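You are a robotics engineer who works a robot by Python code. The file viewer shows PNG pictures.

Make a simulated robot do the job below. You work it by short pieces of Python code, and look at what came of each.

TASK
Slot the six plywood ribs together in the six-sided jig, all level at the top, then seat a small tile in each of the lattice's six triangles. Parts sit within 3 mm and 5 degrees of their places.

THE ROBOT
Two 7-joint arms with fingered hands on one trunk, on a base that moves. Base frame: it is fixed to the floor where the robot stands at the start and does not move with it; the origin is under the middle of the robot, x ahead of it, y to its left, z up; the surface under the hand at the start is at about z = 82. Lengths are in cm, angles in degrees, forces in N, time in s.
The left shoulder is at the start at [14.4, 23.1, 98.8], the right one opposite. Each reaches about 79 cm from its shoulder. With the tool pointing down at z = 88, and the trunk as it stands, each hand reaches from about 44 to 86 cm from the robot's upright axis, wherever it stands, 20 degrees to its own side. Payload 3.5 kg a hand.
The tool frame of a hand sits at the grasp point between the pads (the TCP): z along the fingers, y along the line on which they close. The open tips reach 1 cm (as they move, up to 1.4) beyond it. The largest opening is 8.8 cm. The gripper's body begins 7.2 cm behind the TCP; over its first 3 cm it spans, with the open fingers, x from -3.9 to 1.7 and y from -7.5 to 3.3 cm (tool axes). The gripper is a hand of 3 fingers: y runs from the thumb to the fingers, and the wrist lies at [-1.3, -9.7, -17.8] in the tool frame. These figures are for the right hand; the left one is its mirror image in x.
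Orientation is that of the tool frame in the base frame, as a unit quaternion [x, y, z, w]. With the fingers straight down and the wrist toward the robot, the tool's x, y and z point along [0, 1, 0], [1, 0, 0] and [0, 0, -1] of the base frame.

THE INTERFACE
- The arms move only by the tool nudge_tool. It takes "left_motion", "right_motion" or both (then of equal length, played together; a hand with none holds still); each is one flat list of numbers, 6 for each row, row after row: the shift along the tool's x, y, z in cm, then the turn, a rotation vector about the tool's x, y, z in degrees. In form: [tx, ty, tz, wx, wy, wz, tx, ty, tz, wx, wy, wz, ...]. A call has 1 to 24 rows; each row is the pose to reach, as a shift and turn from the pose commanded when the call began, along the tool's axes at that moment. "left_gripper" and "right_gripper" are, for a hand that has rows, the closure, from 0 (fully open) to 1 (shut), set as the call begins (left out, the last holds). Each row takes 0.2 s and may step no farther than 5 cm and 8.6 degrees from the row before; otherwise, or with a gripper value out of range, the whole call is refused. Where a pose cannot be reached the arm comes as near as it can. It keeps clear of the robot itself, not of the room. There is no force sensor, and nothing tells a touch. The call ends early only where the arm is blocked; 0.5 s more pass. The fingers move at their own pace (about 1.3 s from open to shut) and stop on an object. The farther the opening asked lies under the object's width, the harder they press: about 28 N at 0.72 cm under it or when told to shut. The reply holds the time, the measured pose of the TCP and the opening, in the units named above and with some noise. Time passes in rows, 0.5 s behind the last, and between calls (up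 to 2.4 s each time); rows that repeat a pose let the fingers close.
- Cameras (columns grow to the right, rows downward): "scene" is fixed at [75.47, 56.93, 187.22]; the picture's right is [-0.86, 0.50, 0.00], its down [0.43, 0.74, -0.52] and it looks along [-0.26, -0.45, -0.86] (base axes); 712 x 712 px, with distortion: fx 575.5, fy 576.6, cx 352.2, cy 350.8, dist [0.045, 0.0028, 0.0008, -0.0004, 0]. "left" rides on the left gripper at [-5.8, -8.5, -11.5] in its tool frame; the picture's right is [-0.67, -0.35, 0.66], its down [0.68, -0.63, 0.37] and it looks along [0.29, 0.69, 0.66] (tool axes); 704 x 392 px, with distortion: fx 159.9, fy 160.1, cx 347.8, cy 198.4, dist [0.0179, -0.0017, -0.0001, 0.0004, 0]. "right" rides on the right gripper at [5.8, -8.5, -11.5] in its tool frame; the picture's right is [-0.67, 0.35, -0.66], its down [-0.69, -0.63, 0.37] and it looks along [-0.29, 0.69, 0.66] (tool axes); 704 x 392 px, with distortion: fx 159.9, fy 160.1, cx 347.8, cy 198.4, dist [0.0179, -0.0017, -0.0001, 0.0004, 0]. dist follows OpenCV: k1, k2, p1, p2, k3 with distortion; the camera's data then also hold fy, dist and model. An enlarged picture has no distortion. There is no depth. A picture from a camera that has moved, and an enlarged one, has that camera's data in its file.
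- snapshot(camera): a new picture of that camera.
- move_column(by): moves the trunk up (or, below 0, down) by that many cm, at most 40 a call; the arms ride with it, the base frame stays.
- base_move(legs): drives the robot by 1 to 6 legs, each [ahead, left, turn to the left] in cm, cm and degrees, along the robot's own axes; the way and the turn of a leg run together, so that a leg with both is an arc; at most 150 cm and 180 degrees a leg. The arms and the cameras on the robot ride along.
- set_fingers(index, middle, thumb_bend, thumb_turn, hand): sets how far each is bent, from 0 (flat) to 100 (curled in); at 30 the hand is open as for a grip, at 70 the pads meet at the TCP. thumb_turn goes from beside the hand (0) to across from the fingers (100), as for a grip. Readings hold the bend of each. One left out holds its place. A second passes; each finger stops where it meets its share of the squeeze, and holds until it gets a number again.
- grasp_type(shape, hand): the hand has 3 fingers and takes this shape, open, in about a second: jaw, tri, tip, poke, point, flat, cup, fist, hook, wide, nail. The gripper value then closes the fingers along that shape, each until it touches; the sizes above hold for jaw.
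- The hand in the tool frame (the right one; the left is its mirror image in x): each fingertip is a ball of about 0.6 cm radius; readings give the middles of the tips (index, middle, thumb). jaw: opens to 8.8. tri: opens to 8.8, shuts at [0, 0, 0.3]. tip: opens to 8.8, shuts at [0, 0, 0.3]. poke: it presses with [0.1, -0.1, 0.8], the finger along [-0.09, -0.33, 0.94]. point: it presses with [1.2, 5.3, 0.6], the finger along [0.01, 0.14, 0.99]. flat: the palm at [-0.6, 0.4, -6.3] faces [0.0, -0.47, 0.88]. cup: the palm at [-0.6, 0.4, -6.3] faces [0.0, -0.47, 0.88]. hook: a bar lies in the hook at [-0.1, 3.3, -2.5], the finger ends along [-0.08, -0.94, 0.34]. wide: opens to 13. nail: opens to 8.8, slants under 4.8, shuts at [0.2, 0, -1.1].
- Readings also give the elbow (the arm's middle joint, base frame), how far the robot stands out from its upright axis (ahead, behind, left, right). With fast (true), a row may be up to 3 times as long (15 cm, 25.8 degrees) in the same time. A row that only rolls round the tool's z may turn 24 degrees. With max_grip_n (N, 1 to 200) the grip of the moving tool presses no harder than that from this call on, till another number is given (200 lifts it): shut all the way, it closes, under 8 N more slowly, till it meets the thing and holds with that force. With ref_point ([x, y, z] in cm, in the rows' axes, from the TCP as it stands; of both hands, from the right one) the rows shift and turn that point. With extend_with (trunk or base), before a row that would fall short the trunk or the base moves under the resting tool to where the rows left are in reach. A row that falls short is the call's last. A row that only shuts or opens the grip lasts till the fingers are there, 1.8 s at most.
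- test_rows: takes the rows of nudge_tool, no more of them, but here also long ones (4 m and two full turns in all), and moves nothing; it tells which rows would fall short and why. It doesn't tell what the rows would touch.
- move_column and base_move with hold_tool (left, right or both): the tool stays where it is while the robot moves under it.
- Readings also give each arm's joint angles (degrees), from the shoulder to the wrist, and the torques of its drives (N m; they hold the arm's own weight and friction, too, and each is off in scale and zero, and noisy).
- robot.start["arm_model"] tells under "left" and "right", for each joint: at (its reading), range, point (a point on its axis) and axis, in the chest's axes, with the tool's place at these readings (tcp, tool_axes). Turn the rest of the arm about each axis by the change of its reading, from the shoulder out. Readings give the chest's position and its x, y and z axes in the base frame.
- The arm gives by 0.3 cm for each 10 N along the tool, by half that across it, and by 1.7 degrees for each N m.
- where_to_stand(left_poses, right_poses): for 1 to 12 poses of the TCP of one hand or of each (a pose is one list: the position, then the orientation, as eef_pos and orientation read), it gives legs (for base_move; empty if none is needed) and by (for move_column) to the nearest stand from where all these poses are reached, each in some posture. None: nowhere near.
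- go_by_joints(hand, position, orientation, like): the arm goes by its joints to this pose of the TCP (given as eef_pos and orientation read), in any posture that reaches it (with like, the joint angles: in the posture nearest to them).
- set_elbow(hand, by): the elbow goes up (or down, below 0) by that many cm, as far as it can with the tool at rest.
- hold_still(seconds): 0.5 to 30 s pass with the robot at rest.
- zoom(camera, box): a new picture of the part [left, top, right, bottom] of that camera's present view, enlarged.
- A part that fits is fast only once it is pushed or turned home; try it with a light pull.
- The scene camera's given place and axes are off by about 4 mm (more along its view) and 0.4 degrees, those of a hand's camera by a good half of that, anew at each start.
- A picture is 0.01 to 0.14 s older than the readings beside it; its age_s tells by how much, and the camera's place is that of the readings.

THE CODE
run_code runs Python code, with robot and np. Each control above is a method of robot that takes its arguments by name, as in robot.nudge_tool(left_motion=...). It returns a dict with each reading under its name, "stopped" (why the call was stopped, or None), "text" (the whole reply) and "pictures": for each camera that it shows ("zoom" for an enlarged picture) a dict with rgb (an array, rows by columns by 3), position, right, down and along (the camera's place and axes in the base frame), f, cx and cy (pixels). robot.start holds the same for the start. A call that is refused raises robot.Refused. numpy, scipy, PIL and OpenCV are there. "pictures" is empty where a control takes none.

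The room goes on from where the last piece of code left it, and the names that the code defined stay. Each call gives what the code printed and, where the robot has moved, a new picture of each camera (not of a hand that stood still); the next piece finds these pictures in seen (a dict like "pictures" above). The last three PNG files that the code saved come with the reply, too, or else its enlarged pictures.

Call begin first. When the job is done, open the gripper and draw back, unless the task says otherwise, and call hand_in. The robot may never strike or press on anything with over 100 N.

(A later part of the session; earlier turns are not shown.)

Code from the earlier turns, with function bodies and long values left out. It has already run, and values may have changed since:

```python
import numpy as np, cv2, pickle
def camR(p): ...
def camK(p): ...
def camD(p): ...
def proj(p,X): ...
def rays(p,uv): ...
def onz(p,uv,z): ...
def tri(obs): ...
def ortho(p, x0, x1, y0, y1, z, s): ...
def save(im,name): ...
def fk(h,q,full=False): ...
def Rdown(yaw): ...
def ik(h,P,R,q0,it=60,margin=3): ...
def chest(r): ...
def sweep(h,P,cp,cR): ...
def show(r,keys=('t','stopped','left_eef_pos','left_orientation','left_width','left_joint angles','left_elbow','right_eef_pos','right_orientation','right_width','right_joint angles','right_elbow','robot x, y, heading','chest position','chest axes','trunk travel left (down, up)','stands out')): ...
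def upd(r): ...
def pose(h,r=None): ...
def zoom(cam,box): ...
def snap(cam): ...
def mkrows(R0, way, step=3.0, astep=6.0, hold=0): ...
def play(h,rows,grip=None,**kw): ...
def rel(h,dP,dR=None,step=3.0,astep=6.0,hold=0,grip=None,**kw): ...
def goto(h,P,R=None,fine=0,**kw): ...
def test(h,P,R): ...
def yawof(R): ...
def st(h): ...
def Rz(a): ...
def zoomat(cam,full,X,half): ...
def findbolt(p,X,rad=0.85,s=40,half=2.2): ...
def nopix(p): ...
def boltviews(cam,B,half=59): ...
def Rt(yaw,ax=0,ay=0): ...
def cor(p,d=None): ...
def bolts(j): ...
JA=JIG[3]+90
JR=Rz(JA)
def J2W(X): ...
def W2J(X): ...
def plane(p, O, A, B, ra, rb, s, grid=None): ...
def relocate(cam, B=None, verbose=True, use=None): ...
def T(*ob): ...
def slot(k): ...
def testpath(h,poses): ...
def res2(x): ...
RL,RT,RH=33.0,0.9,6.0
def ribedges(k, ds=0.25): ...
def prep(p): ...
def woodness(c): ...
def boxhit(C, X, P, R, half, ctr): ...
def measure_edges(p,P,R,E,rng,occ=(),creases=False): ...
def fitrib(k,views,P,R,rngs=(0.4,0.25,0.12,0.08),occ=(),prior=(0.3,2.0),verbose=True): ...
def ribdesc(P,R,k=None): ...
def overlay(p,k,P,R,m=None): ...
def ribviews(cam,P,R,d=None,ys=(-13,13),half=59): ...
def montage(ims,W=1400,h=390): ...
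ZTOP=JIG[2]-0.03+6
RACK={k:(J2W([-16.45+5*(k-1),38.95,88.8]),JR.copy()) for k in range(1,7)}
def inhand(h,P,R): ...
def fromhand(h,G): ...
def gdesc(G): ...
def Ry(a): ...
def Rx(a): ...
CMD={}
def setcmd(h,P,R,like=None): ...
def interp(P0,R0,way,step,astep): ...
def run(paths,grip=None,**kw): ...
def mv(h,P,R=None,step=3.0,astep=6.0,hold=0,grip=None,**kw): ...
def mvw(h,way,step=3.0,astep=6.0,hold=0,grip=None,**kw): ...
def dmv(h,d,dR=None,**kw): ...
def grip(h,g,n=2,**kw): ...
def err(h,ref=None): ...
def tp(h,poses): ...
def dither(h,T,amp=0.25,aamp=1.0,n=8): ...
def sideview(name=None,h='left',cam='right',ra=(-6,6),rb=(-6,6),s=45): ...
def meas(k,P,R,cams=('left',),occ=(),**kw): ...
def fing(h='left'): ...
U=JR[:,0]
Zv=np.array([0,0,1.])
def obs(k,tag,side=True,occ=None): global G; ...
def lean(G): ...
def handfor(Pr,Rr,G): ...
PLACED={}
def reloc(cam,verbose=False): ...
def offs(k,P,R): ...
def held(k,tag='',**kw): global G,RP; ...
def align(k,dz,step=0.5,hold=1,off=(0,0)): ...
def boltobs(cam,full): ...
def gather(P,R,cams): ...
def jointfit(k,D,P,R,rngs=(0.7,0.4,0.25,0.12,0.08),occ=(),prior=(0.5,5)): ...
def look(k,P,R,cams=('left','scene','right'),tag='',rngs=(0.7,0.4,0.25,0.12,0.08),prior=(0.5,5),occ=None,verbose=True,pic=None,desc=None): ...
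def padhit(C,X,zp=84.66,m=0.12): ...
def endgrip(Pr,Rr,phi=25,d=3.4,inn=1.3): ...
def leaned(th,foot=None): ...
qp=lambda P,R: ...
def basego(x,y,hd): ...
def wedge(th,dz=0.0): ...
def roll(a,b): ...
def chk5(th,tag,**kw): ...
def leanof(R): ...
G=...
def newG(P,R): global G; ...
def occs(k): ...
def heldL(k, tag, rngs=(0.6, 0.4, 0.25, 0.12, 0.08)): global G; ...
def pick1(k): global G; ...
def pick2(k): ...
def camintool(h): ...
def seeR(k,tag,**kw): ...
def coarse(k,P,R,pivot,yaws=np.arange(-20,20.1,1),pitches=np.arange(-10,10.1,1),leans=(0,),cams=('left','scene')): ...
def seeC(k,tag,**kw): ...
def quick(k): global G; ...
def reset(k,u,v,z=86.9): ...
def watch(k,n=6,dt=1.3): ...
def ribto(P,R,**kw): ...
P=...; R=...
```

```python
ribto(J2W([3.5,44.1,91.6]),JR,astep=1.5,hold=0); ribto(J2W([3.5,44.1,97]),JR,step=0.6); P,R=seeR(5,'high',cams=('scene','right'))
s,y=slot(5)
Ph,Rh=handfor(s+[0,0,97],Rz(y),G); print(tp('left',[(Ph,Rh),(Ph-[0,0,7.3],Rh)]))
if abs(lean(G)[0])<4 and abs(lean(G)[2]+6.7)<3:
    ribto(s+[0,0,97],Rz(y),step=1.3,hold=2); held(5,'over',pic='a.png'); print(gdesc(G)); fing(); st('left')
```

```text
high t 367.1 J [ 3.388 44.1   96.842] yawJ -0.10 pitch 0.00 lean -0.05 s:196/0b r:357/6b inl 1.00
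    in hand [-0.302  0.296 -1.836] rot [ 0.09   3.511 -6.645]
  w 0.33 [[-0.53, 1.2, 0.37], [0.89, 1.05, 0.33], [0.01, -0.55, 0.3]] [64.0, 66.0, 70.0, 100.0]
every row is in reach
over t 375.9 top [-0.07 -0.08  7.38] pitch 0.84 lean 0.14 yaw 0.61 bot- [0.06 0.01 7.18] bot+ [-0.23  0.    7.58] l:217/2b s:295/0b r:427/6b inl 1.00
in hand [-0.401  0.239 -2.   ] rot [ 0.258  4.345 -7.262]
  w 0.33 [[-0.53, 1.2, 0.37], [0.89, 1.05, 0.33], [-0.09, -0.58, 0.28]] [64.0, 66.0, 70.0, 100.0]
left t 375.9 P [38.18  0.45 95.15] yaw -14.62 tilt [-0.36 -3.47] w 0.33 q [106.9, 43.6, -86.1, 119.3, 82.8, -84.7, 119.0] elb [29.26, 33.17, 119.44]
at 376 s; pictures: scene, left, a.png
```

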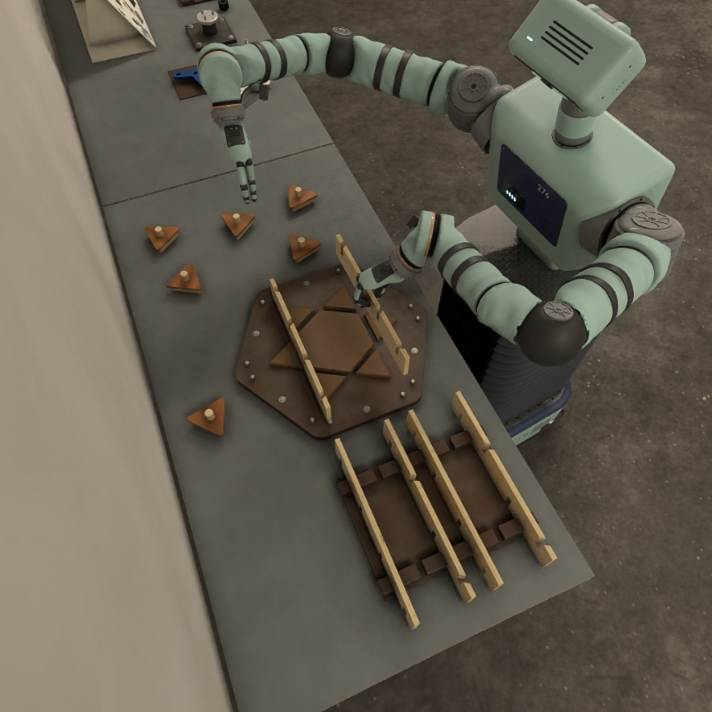

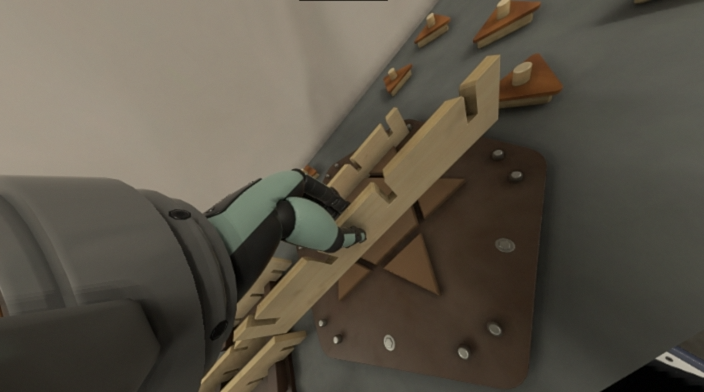

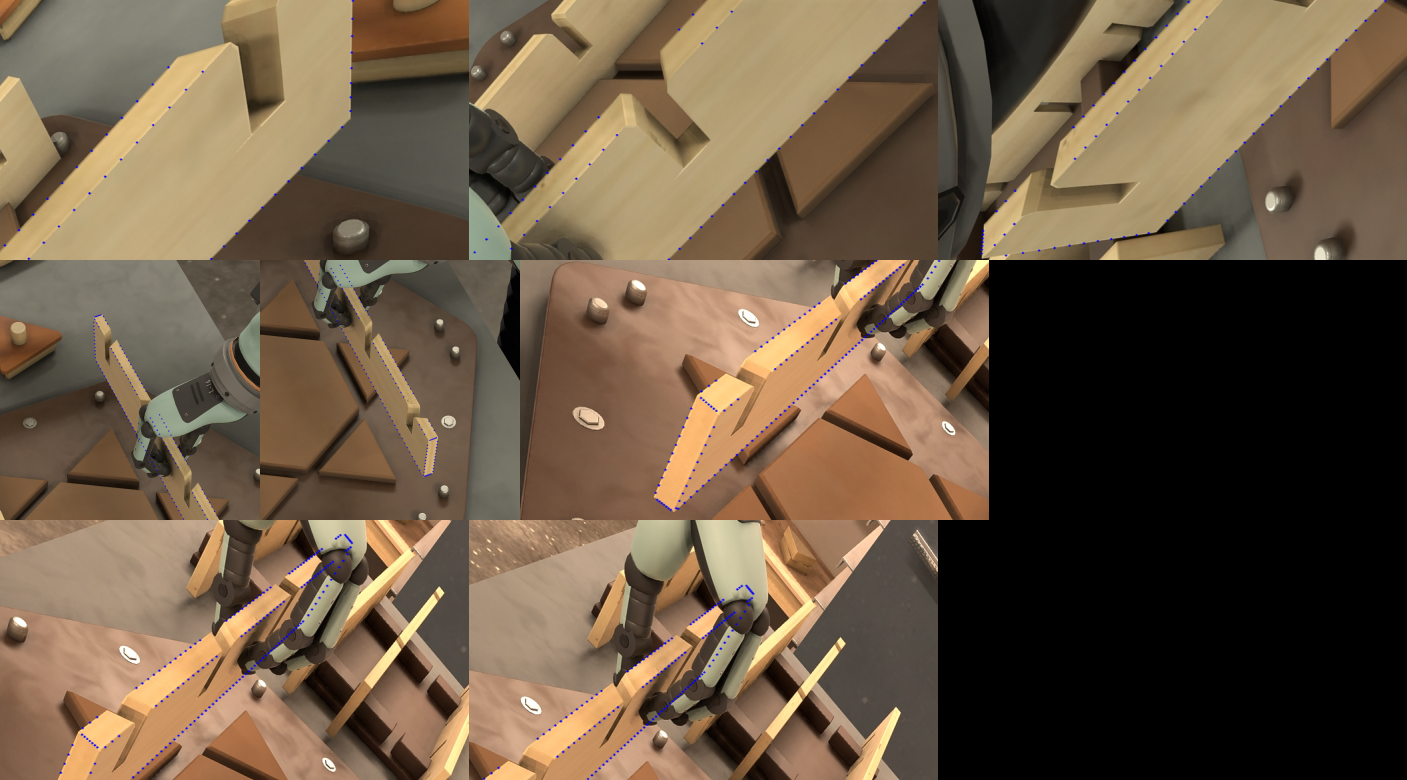

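```python
lib15=r'''
def errs(k,P,R):
    c,y=slot(k); c=c+[0,0,ZTOP]; Rs=Rz(y)
    return np.array([Rs.T@(P+R@v-c)-v for v in np.array([[0,-13.5,-RH],[0,13.5,-RH],[0,-13.5,-3],[0,13.5,-3]])])
def descend(k,levels,tol=0.12,cams=('left','scene','right'),step=0.3,tries=4):
    for dz in levels:
        for i in range(tries):
            align(k,dz,step=step); P,R=held(k,'%.2f'%dz,cams=cams); e=errs(k,P,R)
            if e[:,2][:2].mean()-dz>0.35 or abs(e[0,2]-e[1,2])>0.7:
                print('HUNG'); return False
            if np.abs(e[:,:2]).max()<tol: break
        else:
            print('not converged'); return False
    return True
def release(k,up=9):
    upd(robot.set_fingers(index=58,middle=58,thumb_bend=58,hand='left')); fing()
    dmv('left',3.5*Zv,step=0.7); dmv('left',(up-3.5)*Zv,step=2)
    c,y=slot(k); PLACED[k]=look(k,*RP,tag='free',pic='a.png')
'''
open('lib15.py','w').write(lib15); exec(lib15)
align(5,3.0,step=0.8); held(5,'3',cams=('scene','right'))
ok=descend(5,[1.3,0.85,0.4],cams=('scene','right'))
if ok:
    align(5,-0.05,step=0.2); held(5,'0',cams=('scene','right'))
    if errs(5,*RP)[:2,2].max()<0.25: release(5)
```

```text
3 t 377.4 top [0.15 0.08 3.  ] pitch 0.59 lean 0.31 yaw 0.20 bot- [0.16 0.15 2.86] bot+ [0.07 0.14 3.14] s:298/0b r:386/6b inl 1.00
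1.30 t 378.9 top [-0.11 -0.02  1.35] pitch -0.13 lean 0.09 yaw 0.18 bot- [-0.08 -0.03  1.38] bot+ [-0.16 -0.03  1.32] s:287/0b r:378/6b inl 1.00
1.30 t 379.4 top [-0.01 -0.03  1.23] pitch -0.07 lean -0.16 yaw 0.03 bot- [ 0.02 -0.03  1.24] bot+ [ 0.   -0.03  1.21] s:249/0b r:370/6b inl 1.00
0.85 t 380.2 top [-0.03  0.01  0.83] pitch -0.18 lean -0.27 yaw -0.22 bot- [-0.06 -0.    0.87] bot+ [ 0.05 -0.    0.79] s:191/0b r:235/6b inl 1.00
0.40 t 380.8 top [-0.03 -0.06  0.45] pitch 0.19 lean 0.25 yaw 0.18 bot- [-0.01 -0.04  0.41] bot+ [-0.1  -0.04  0.5 ] s:179/0b r:235/6b inl 1.00
0 t 381.7 top [ 0.04  0.07 -0.01] pitch 0.02 lean 0.36 yaw 0.21 bot- [ 0.06  0.07 -0.01] bot+ [-0.04  0.07 -0.01] s:179/0b r:218/6b inl 1.00
  w 2.54 [[-0.48, 2.0, 0.42], [0.85, 2.07, 0.29], [0.16, -1.97, 0.37]] [57.0, 57.0, 60.0, 100.0]
free t 385.4 top [0.01 0.07 0.  ] pitch 0.02 lean -0.08 yaw 0.22 bot- [ 0.07  0.07 -0.  ] bot+ [-0.04  0.07  0.01] l:263/4b s:191/0b r:292/6b inl 1.00
at 385 s; pictures: scene, left, a.png
```

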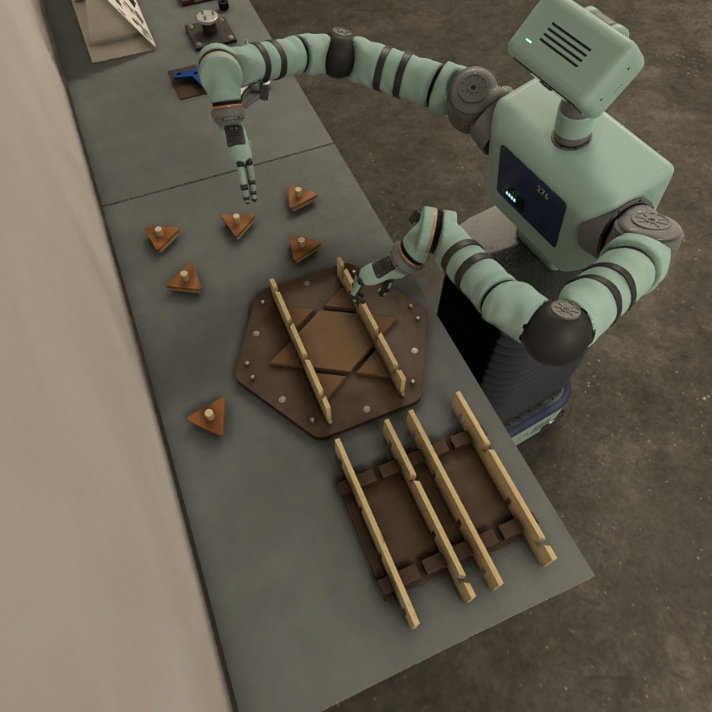

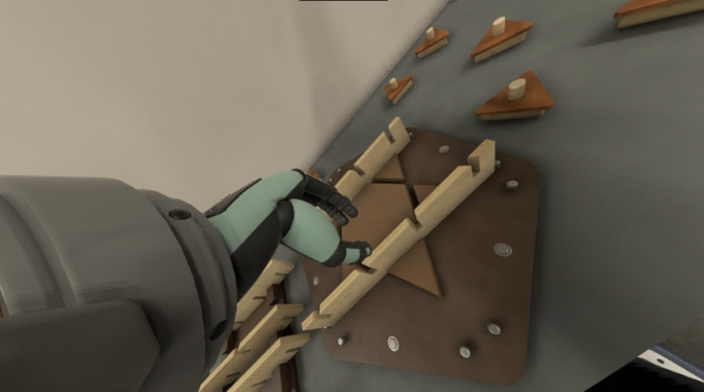

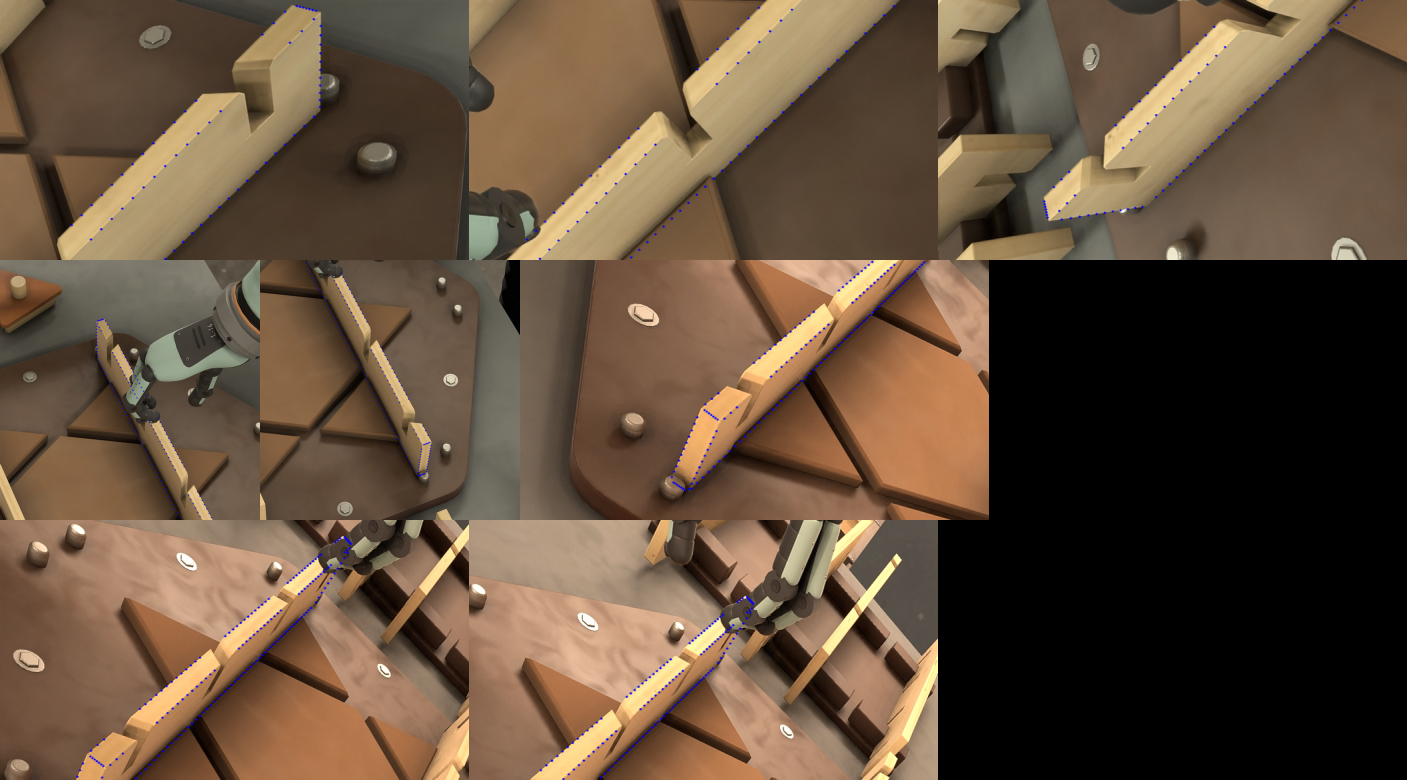

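```python
Gnom=(G[0].copy(),G[1].copy())
for k in (1,4):
    c=RACK[k][0]; s,y=slot(k)
    print(k,tp('left',[(c+[0,0,8],Rt(JA)),(c+[0,0,-2],Rt(JA)),handfor(c+[0,0,9],JR,Gnom),handfor(s+[0,0,98],Rz(y),Gnom),handfor(s+[0,0,89.8],Rz(y),Gnom)]))
lib16=r'''
def pickup(k):
    global G
    P,R=RACK[k]
    mvw('left',[(np.r_[CMD['left'][0][:2],max(97,CMD['left'][0][2])],None),(P+[0,0,9],Rt(JA))]) 
    RACK[k]=look(k,P,R,desc=True,occ=occs(k),tag='rack'); P,R=RACK[k]
    c=np.r_[(P+R@[0,0,-3])[:2],88.9]-0.2*U
    mv('left',c+[0,0,2],step=1.5); mv('left',c+[0,0,-2.0],step=0.8,hold=1); newG(P,R)
    upd(robot.set_fingers(index=66,middle=66,thumb_bend=72,hand='left')); upd(robot.hold_still(seconds=1)); seeR(k,'closed',cams=('scene','right'))
    dmv('left',0.8*Zv,step=0.25,hold=1); P,R=seeR(k,'up.8',cams=('scene','right'))
    if abs(G[0][2]+2)>0.35 or np.abs(lean(G)).max()>7: raise RuntimeError('poor grip')
    c=np.r_[RACK[k][0][:2],0]
    ribto(c+[0,0,91.2],JR); upd(robot.hold_still(seconds=1.5)); P,R=seeC(k,'clear')
    upd(robot.hold_still(seconds=3)); P,R=seeR(k,'wait',cams=('scene','right'),pic='a.png')
'''
open('lib16.py','w').write(lib16); exec(lib16)
pickup(1)
```

```text
1 every row is in reach
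4 left hand would fall short: row 4, 5 (row 4: the arm is stretched; short by 2.9 cm and 11.0 degrees; the last pose is in reach with the trunk moved by -5.0 cm; with extend_with the robot looks for a place from which the rows are in reach)
rack t 389.6 J [-16.475  38.996  88.926] yawJ -0.03 pitch 0.05 lean 0.06 l:288/2b s:204/0b r:510/6b inl 1.00
closed t 394.5 J [-16.111  39.016  88.906] yawJ 0.00 pitch 0.02 lean 3.90 s:185/0b r:474/6b inl 1.00
    in hand [ 0.017  0.568 -2.006] rot [ 3.897  0.016 -0.004]
  w 0.28 [[-0.48, 1.07, 0.43], [0.88, 1.16, 0.36], [0.06, -0.59, 0.17]] [65.0, 65.0, 71.0, 100.0]
up.8 t 395.5 J [-16.15   38.984  89.429] yawJ 0.38 pitch 1.78 lean 3.94 s:196/0b r:607/6b inl 1.00
    in hand [-0.014  0.529 -1.729] rot [ 3.95   1.768 -0.319]
  w 0.28 [[-0.48, 1.07, 0.43], [0.88, 1.16, 0.36], [0.06, -0.59, 0.17]] [65.0, 65.0, 71.0, 100.0]
clear (1.5,0) t 398.9 J [-16.531  38.923  91.311] yawJ 1.16 pitch 0.06 lean -0.48 l:203/1b s:207/0b r:526/6b inl 1.00
    in hand [-0.091  0.481 -1.841] rot [ 3.45   1.87  -1.471]
  w 0.28 [[-0.48, 1.07, 0.43], [0.88, 1.16, 0.36], [0.07, -0.59, 0.19]] [64.0, 65.0, 71.0, 100.0]
wait t 401.9 J [-16.539  38.939  91.276] yawJ 1.23 pitch -0.06 lean -0.36 s:207/0b r:542/6b inl 1.00
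    in hand [-0.074  0.471 -1.807] rot [ 3.571  1.754 -1.544]
  w 0.28 [[-0.48, 1.07, 0.43], [0.88, 1.16, 0.36], [0.07, -0.59, 0.19]] [64.0, 65.0, 71.0, 100.0]
at 402 s; pictures: scene, left, a.png
```

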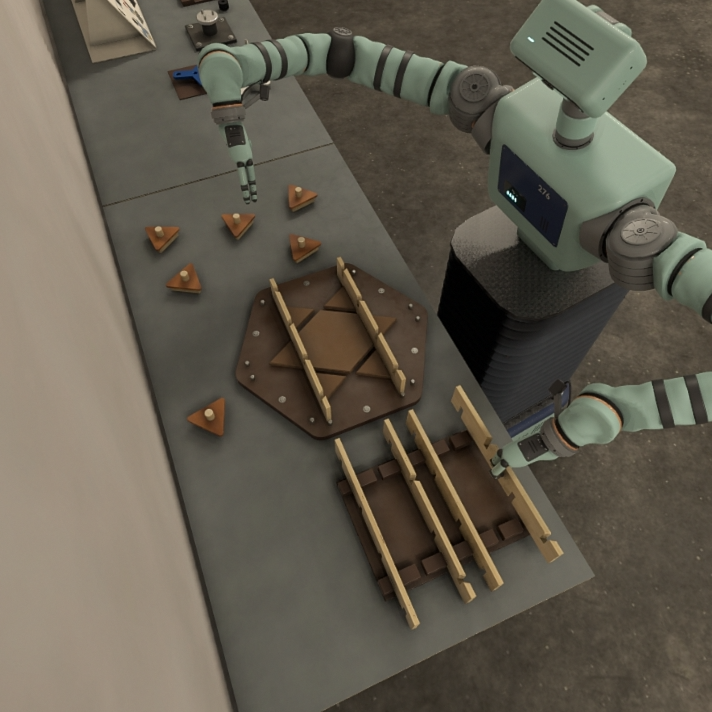

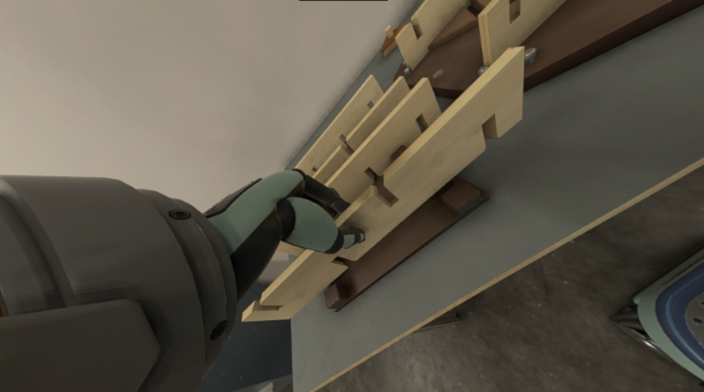

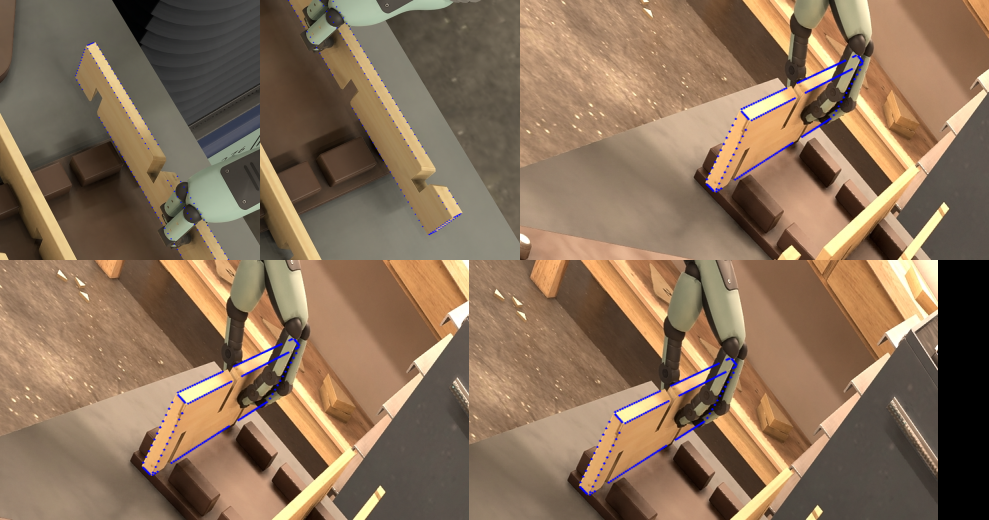

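```python
def carry(k,z=98.3):
    c=np.r_[RACK[k][0][:2],z]; s,y=slot(k); s=s+[0,0,z]
    print(tp('left',[handfor(c,JR,G),handfor((c+s)/2,Rz((y+JA)/2),G),handfor(s,Rz(y),G),handfor(s-[0,0,z-89.8],Rz(y),G)]))
    ribto(c,JR,step=0.6,hold=0)
    ribto(s,Rz(y),step=1.3,astep=2.5,hold=3); st('left')
    P,R=CMD['left'][0]+CMD['left'][1]@G[0],CMD['left'][1]@G[1]
    res=coarse(k,P,R,CMD['left'][0],yaws=np.arange(-9,9.1,1.5),pitches=np.arange(-6,6.1,1.5)); print(res[0][:3]); newG(*res[0][4:])
    held(k,'over',pic='a.png'); print(gdesc(G)); fing()
carry(1)
```

```text
left hand would fall short: row 3, 4 (row 3: the arm would meet the robot's body; short by 2.4 cm and 3.0 degrees; another posture of the arm reaches the last pose; with extend_with the robot looks for a place from which the rows are in reach)
STOPPED None ["left hand out of reach, approached as far as the arm can: row 12 (row 12: the arm would meet the robot's body; short by 0.6 cm and 1.0 degrees)"]
Traceback (most recent call last):
  File "code72", line 10, in <module>
    carry(1)
    ~~~~~^^^
  File "code72", line 6, in carry
    ribto(s,Rz(y),step=1.3,astep=2.5,hold=3); st('left')
    ~~~~~^^^^^^^^^^^^^^^^^^^^^^^^^^^^^^^^^^^
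  File "code67", line 3, in ribto
    Ph,Rh=handfor(P,R,G); kw.setdefault('step',0.25); kw.setdefault('astep',1.0); kw.setdefault('hold',1); return mv('left',Ph,Rh,**kw)
                                                                                                                  ~~^^^^^^^^^^^^^^^^^^^
RuntimeError: move ended early
at 413 s; pictures: scene, left
```

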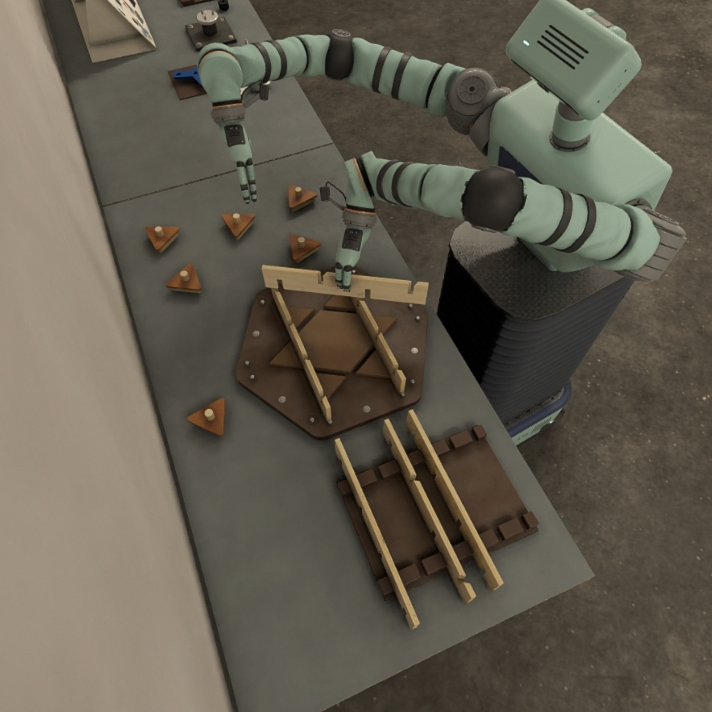

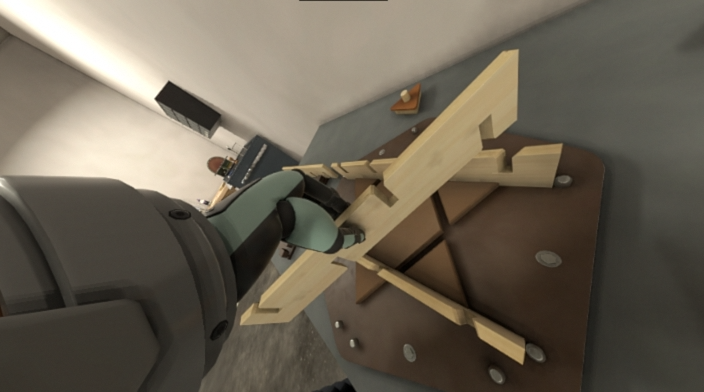

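```python
def baseheld(dx,dy,turn=0.0,hold='both'):
    r=upd(robot.base_move(legs=[[float(dx),float(dy),float(turn)]],hold_tool=hold)); print(r['stopped'],r['robot x, y, heading'])
    upd(robot.hold_still(seconds=1.5))
    for h in ('left','right'): CMD[h]=pose(h)
st('left')
baseheld(-3,-12); st('left'); st('right'); fing()
k=1; s,y=slot(k); t_=tp('left',[handfor(s+[0,0,98.3],Rz(y),G),handfor(s+[0,0,89.8],Rz(y),G)]); print(t_)
def overslot(k,z=98.3):
    s,y=slot(k); ribto(s+[0,0,z],Rz(y),step=1.3,astep=2.5,hold=3); st('left')
    P,R=CMD['left'][0]+CMD['left'][1]@G[0],CMD['left'][1]@G[1]
    res=coarse(k,P,R,CMD['left'][0],yaws=np.arange(-9,9.1,1.5),pitches=np.arange(-6,6.1,1.5)); print(res[0][:3]); newG(*res[0][4:])
    held(k,'over',pic='a.png'); print(gdesc(G)); fing()
if t_.startswith('every'): overslot(1)
```

```text
left t 413.4 P [40.74 -5.2  96.5 ] yaw 48.06 tilt [-3.62 -1.44] w 0.27 q [133.2, 9.9, -107.0, 80.1, 132.4, -107.2, 172.1] elb [25.42, 13.18, 125.76]
None [-10.78, -9.5, -0.0]
left t 418.0 P [40.78 -5.05 96.35] yaw 48.17 tilt [-3.62 -1.44] w 0.27 q [128.3, 30.0, -110.1, 98.4, 119.4, -102.3, 170.0] elb [24.2, 11.99, 127.66]
right t 418.0 P [ 48.07 -32.1  104.01] yaw 71.94 tilt [-0.13 -0.1 ] w 8.78 q [83.0, 63.2, -48.0, 75.8, -98.2, 94.5, 110.7] elb [20.36, -52.47, 113.48]
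  w 0.27 [[-0.48, 1.07, 0.43], [0.91, 1.14, 0.35], [0.07, -0.59, 0.19]] [64.0, 66.0, 71.0, 100.0]
every row is in reach
left t 419.1 P [41.01 -7.09 96.63] yaw 50.65 tilt [-3.7  -1.84] w 0.27 q [129.2, 25.7, -110.2, 93.3, 123.3, -103.5, 171.2] elb [24.15, 9.69, 127.56]
(np.float64(16.925576624845416), np.float64(1.5), np.float64(1.5))
over t 419.1 top [-0.02  0.08  8.73] pitch 0.71 lean -0.20 yaw 1.63 bot- [0.38 0.16 8.56] bot+ [-0.39  0.15  8.89] l:207/3b s:275/0b r:259/4b inl 1.00
in hand [-0.002  0.458 -2.024] rot [ 3.36   2.514 -3.148]
  w 0.27 [[-0.48, 1.07, 0.43], [0.91, 1.14, 0.35], [0.07, -0.59, 0.19]] [64.0, 66.0, 71.0, 100.0]
at 419 s; pictures: scene, left, a.png
```

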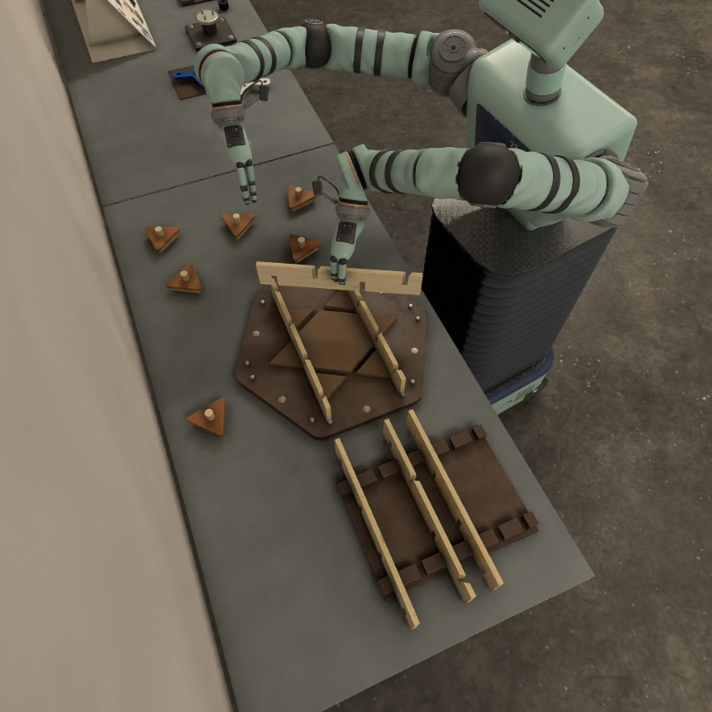

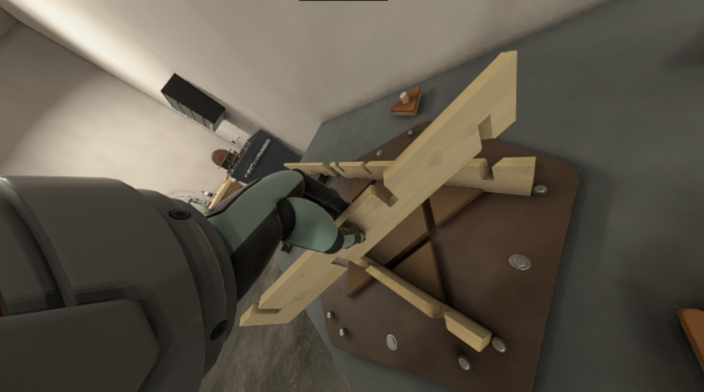

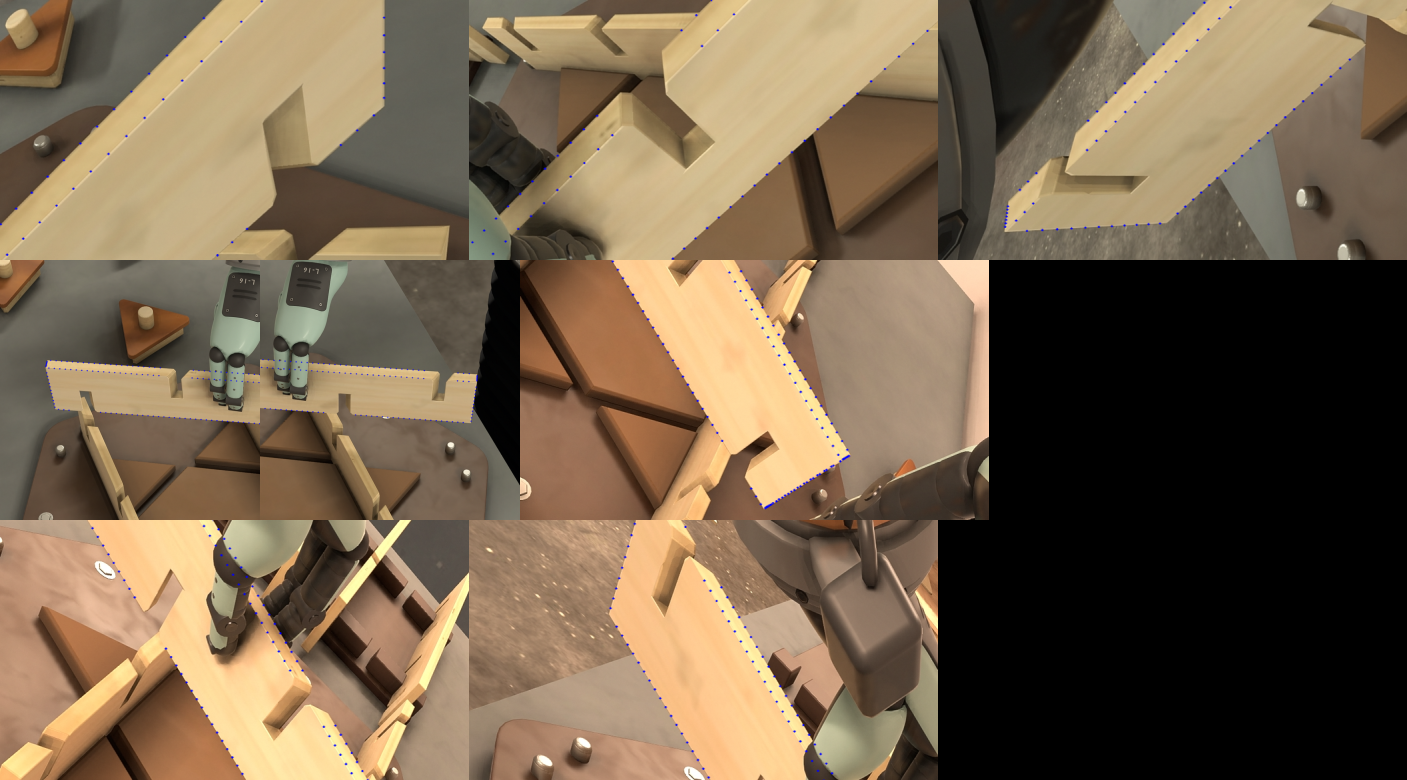

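```python
for j in (2,5): PLACED[j]=look(j,*PLACED[j],tag='A%d'%j,cams=('scene','right'),occ=[RP]+[PLACED[i] for i in PLACED if i!=j])
ok=descend(1,[6.9,6.3,5.5],tol=0.13,cams=('scene','right'))
held(1,'chk',pic='a.png'); print(gdesc(G)); st('left')
```

```text
A2 t 419.1 top [-0.02  0.01 -0.02] pitch -0.06 lean -0.04 yaw 0.03 bot- [-0.01  0.01 -0.01] bot+ [-0.02  0.01 -0.04] s:280/0b r:182/4b inl 1.00
A5 t 419.1 top [0.03 0.18 0.04] pitch 0.86 lean -0.01 yaw -0.02 bot- [ 0.02  0.27 -0.16] bot+ [0.03 0.27 0.25] s:144/0b r:153/4b inl 1.00
6.90 t 421.0 top [ 0.   -0.08  6.86] pitch 0.36 lean 0.14 yaw 0.11 bot- [ 0.01 -0.05  6.77] bot+ [-0.04 -0.05  6.94] s:286/0b r:270/3b inl 1.00
6.30 t 421.9 top [-0.06 -0.05  6.24] pitch -0.07 lean 0.10 yaw 0.16 bot- [-0.03 -0.06  6.25] bot+ [-0.11 -0.06  6.22] s:280/0b r:275/4b inl 1.00
5.50 t 422.9 top [0.05 0.04 5.48] pitch -0.33 lean 0.14 yaw 0.11 bot- [0.07 0.01 5.56] bot+ [0.01 0.01 5.4 ] s:284/0b r:259/4b inl 1.00
chk t 422.9 top [0.05 0.04 5.47] pitch -0.31 lean 0.08 yaw 0.09 bot- [0.06 0.   5.55] bot+ [0.02 0.   5.4 ] l:208/3b s:276/0b r:277/4b inl 1.00
in hand [-0.094  0.441 -1.888] rot [ 3.674  2.489 -3.524]
left t 422.9 P [41.   -7.07 93.38] yaw 48.72 tilt [-3.41 -2.88] w 0.27 q [125.7, 25.0, -111.1, 95.0, 116.6, -99.8, 172.4] elb [25.17, 10.07, 125.68]
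at 423 s; pictures: scene, left, a.png
```

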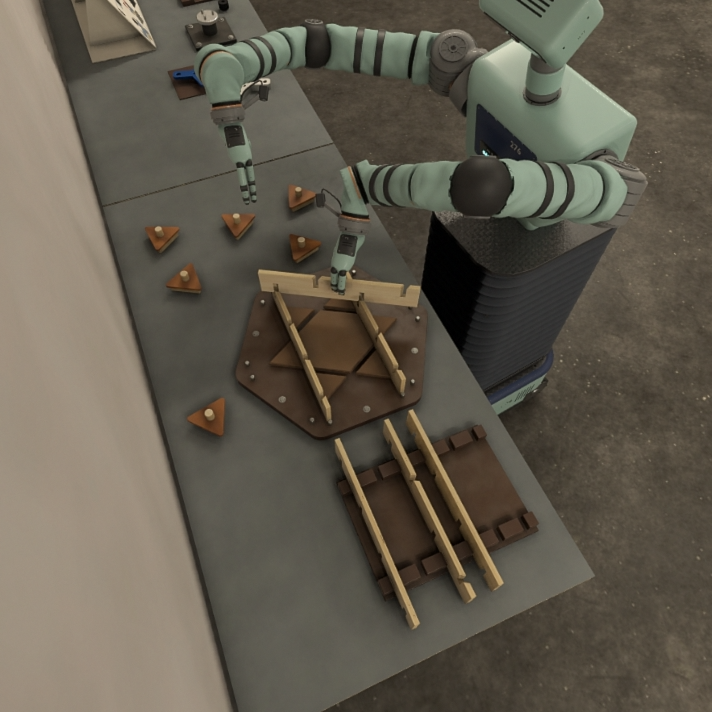

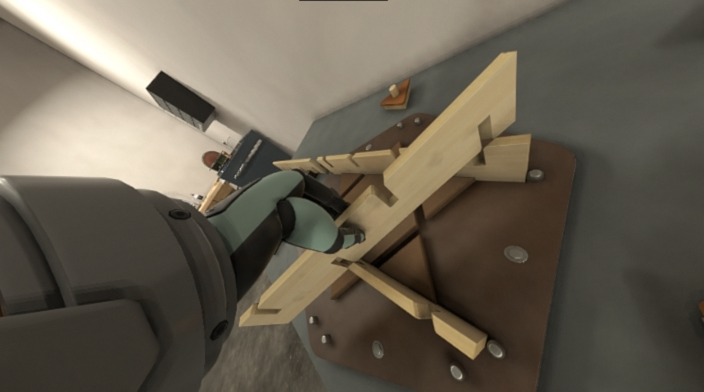

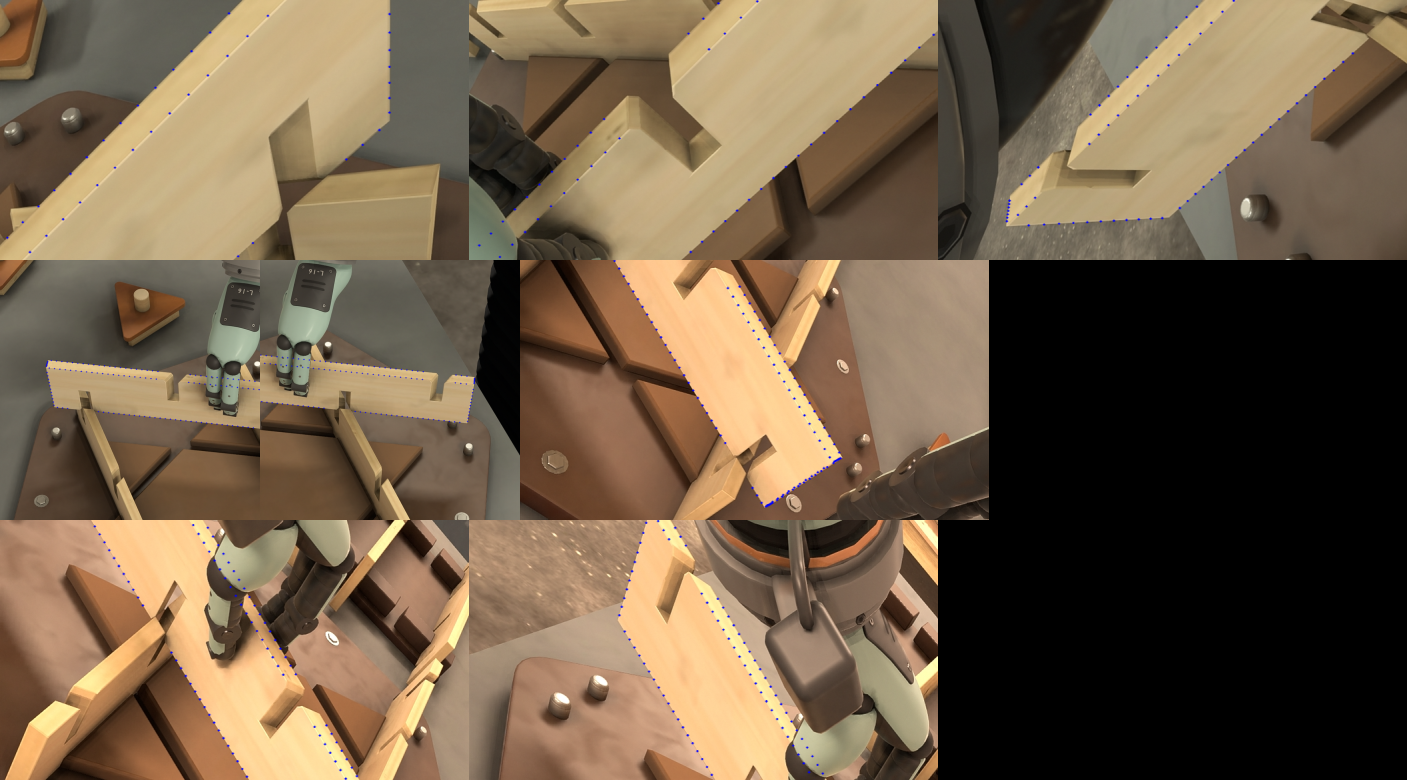

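```python
def nominal(k):
    c,y=slot(k); return c+[0,0,ZTOP],Rz(y)
for j in (2,5): PLACED[j]=nominal(j)
ok=descend(1,[4.3,3.4,2.6,1.5,0.6],tol=0.15,cams=('scene','right'))
held(1,'chk',pic='a.png'); print(gdesc(G)); st('left'); fing()
```

```text
4.30 t 424.1 top [0.04 0.07 4.37] pitch 0.29 lean -0.16 yaw -0.32 bot- [-0.02  0.11  4.3 ] bot+ [0.13 0.11 4.44] s:281/0b r:236/5b inl 1.00
3.40 t 425.3 top [-0.02 -0.03  3.35] pitch 0.33 lean -0.17 yaw 0.04 bot- [0.01 0.01 3.28] bot+ [-0.01  0.01  3.43] s:283/0b r:253/4b inl 1.00
2.60 t 426.4 top [ 0.02 -0.02  2.7 ] pitch 0.06 lean 0.20 yaw -0.20 bot- [-0.05 -0.02  2.69] bot+ [ 0.05 -0.02  2.72] s:287/0b r:258/3b inl 1.00
1.50 t 428.0 top [ 0.   -0.07  1.35] pitch 0.28 lean 0.20 yaw -0.07 bot- [-0.03 -0.04  1.28] bot+ [-0.   -0.04  1.42] s:275/0b r:226/4b inl 1.00
0.60 t 429.0 top [-0.07  0.02  0.55] pitch 0.35 lean -0.84 yaw 0.20 bot- [0.07 0.06 0.47] bot+ [-0.03  0.06  0.63] s:186/0b r:214/5b inl 1.00
chk t 429.0 top [-0.07  0.02  0.55] pitch 0.39 lean -0.89 yaw 0.17 bot- [0.07 0.06 0.46] bot+ [-0.02  0.06  0.64] l:171/2b s:186/0b r:207/5b inl 1.00
in hand [-0.118  0.41  -1.812] rot [ 2.891  3.858 -3.085]
left t 429.0 P [40.87 -7.1  88.43] yaw 49.24 tilt [-4.19 -3.7 ] w 0.32 q [123.7, 18.0, -119.5, 92.2, 111.9, -89.4, 173.8] elb [24.87, 7.08, 124.29]
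  w 0.32 [[-0.48, 1.07, 0.43], [0.91, 1.14, 0.35], [0.07, -0.59, 0.19]] [64.0, 66.0, 71.0, 100.0]
at 429 s; pictures: scene, left, a.png
```

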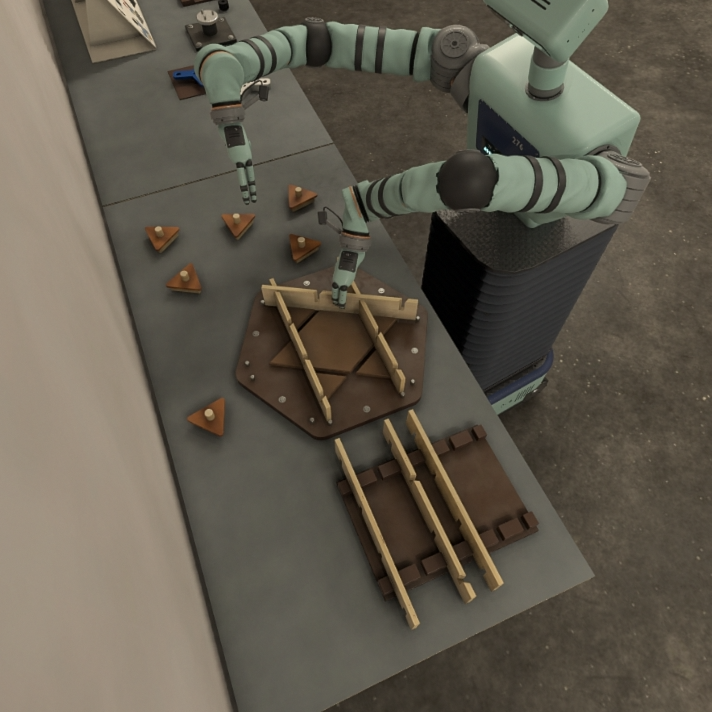

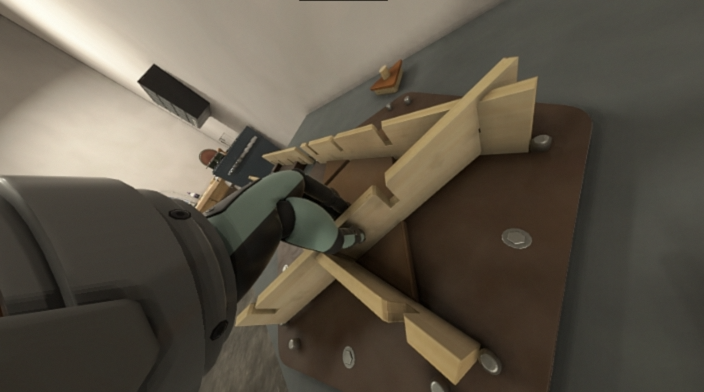

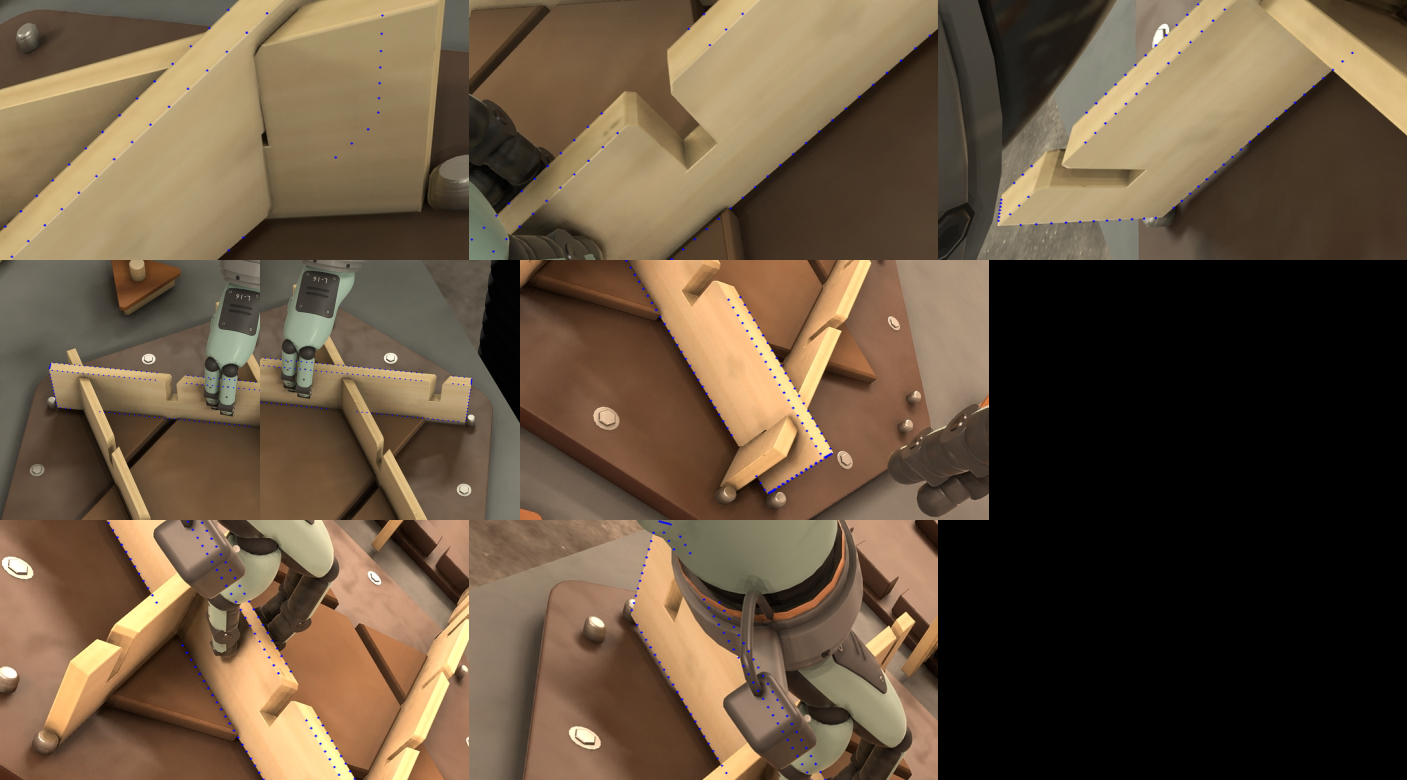

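```python
align(1,-0.1,step=0.2); held(1,'0',cams=('scene','right'))
if errs(1,*RP)[:2,2].max()<0.25: release(1)
st('left')
```

```text
0 t 430.0 top [-0.   -0.03  0.04] pitch -0.06 lean 0.39 yaw 0.12 bot- [-0.02 -0.04  0.05] bot+ [-0.07 -0.04  0.03] s:192/0b r:207/5b inl 1.00
  w 2.58 [[-0.55, 2.01, 0.37], [0.94, 1.99, 0.29], [0.29, -2.0, 0.16]] [57.0, 57.0, 58.0, 100.0]
free t 433.5 top [-0.04 -0.05 -0.01] pitch -0.01 lean 0.03 yaw 0.11 bot- [-0.01 -0.05 -0.01] bot+ [-0.07 -0.05 -0.01] l:249/5b s:213/0b r:268/6b inl 1.00
left t 433.5 P [40.96 -7.16 97.03] yaw 49.21 tilt [-2.97 -4.03] w 2.62 q [132.5, 24.8, -115.8, 95.0, 120.5, -92.9, 167.9] elb [23.01, 9.09, 129.71]
at 434 s; pictures: scene, left, a.png
```

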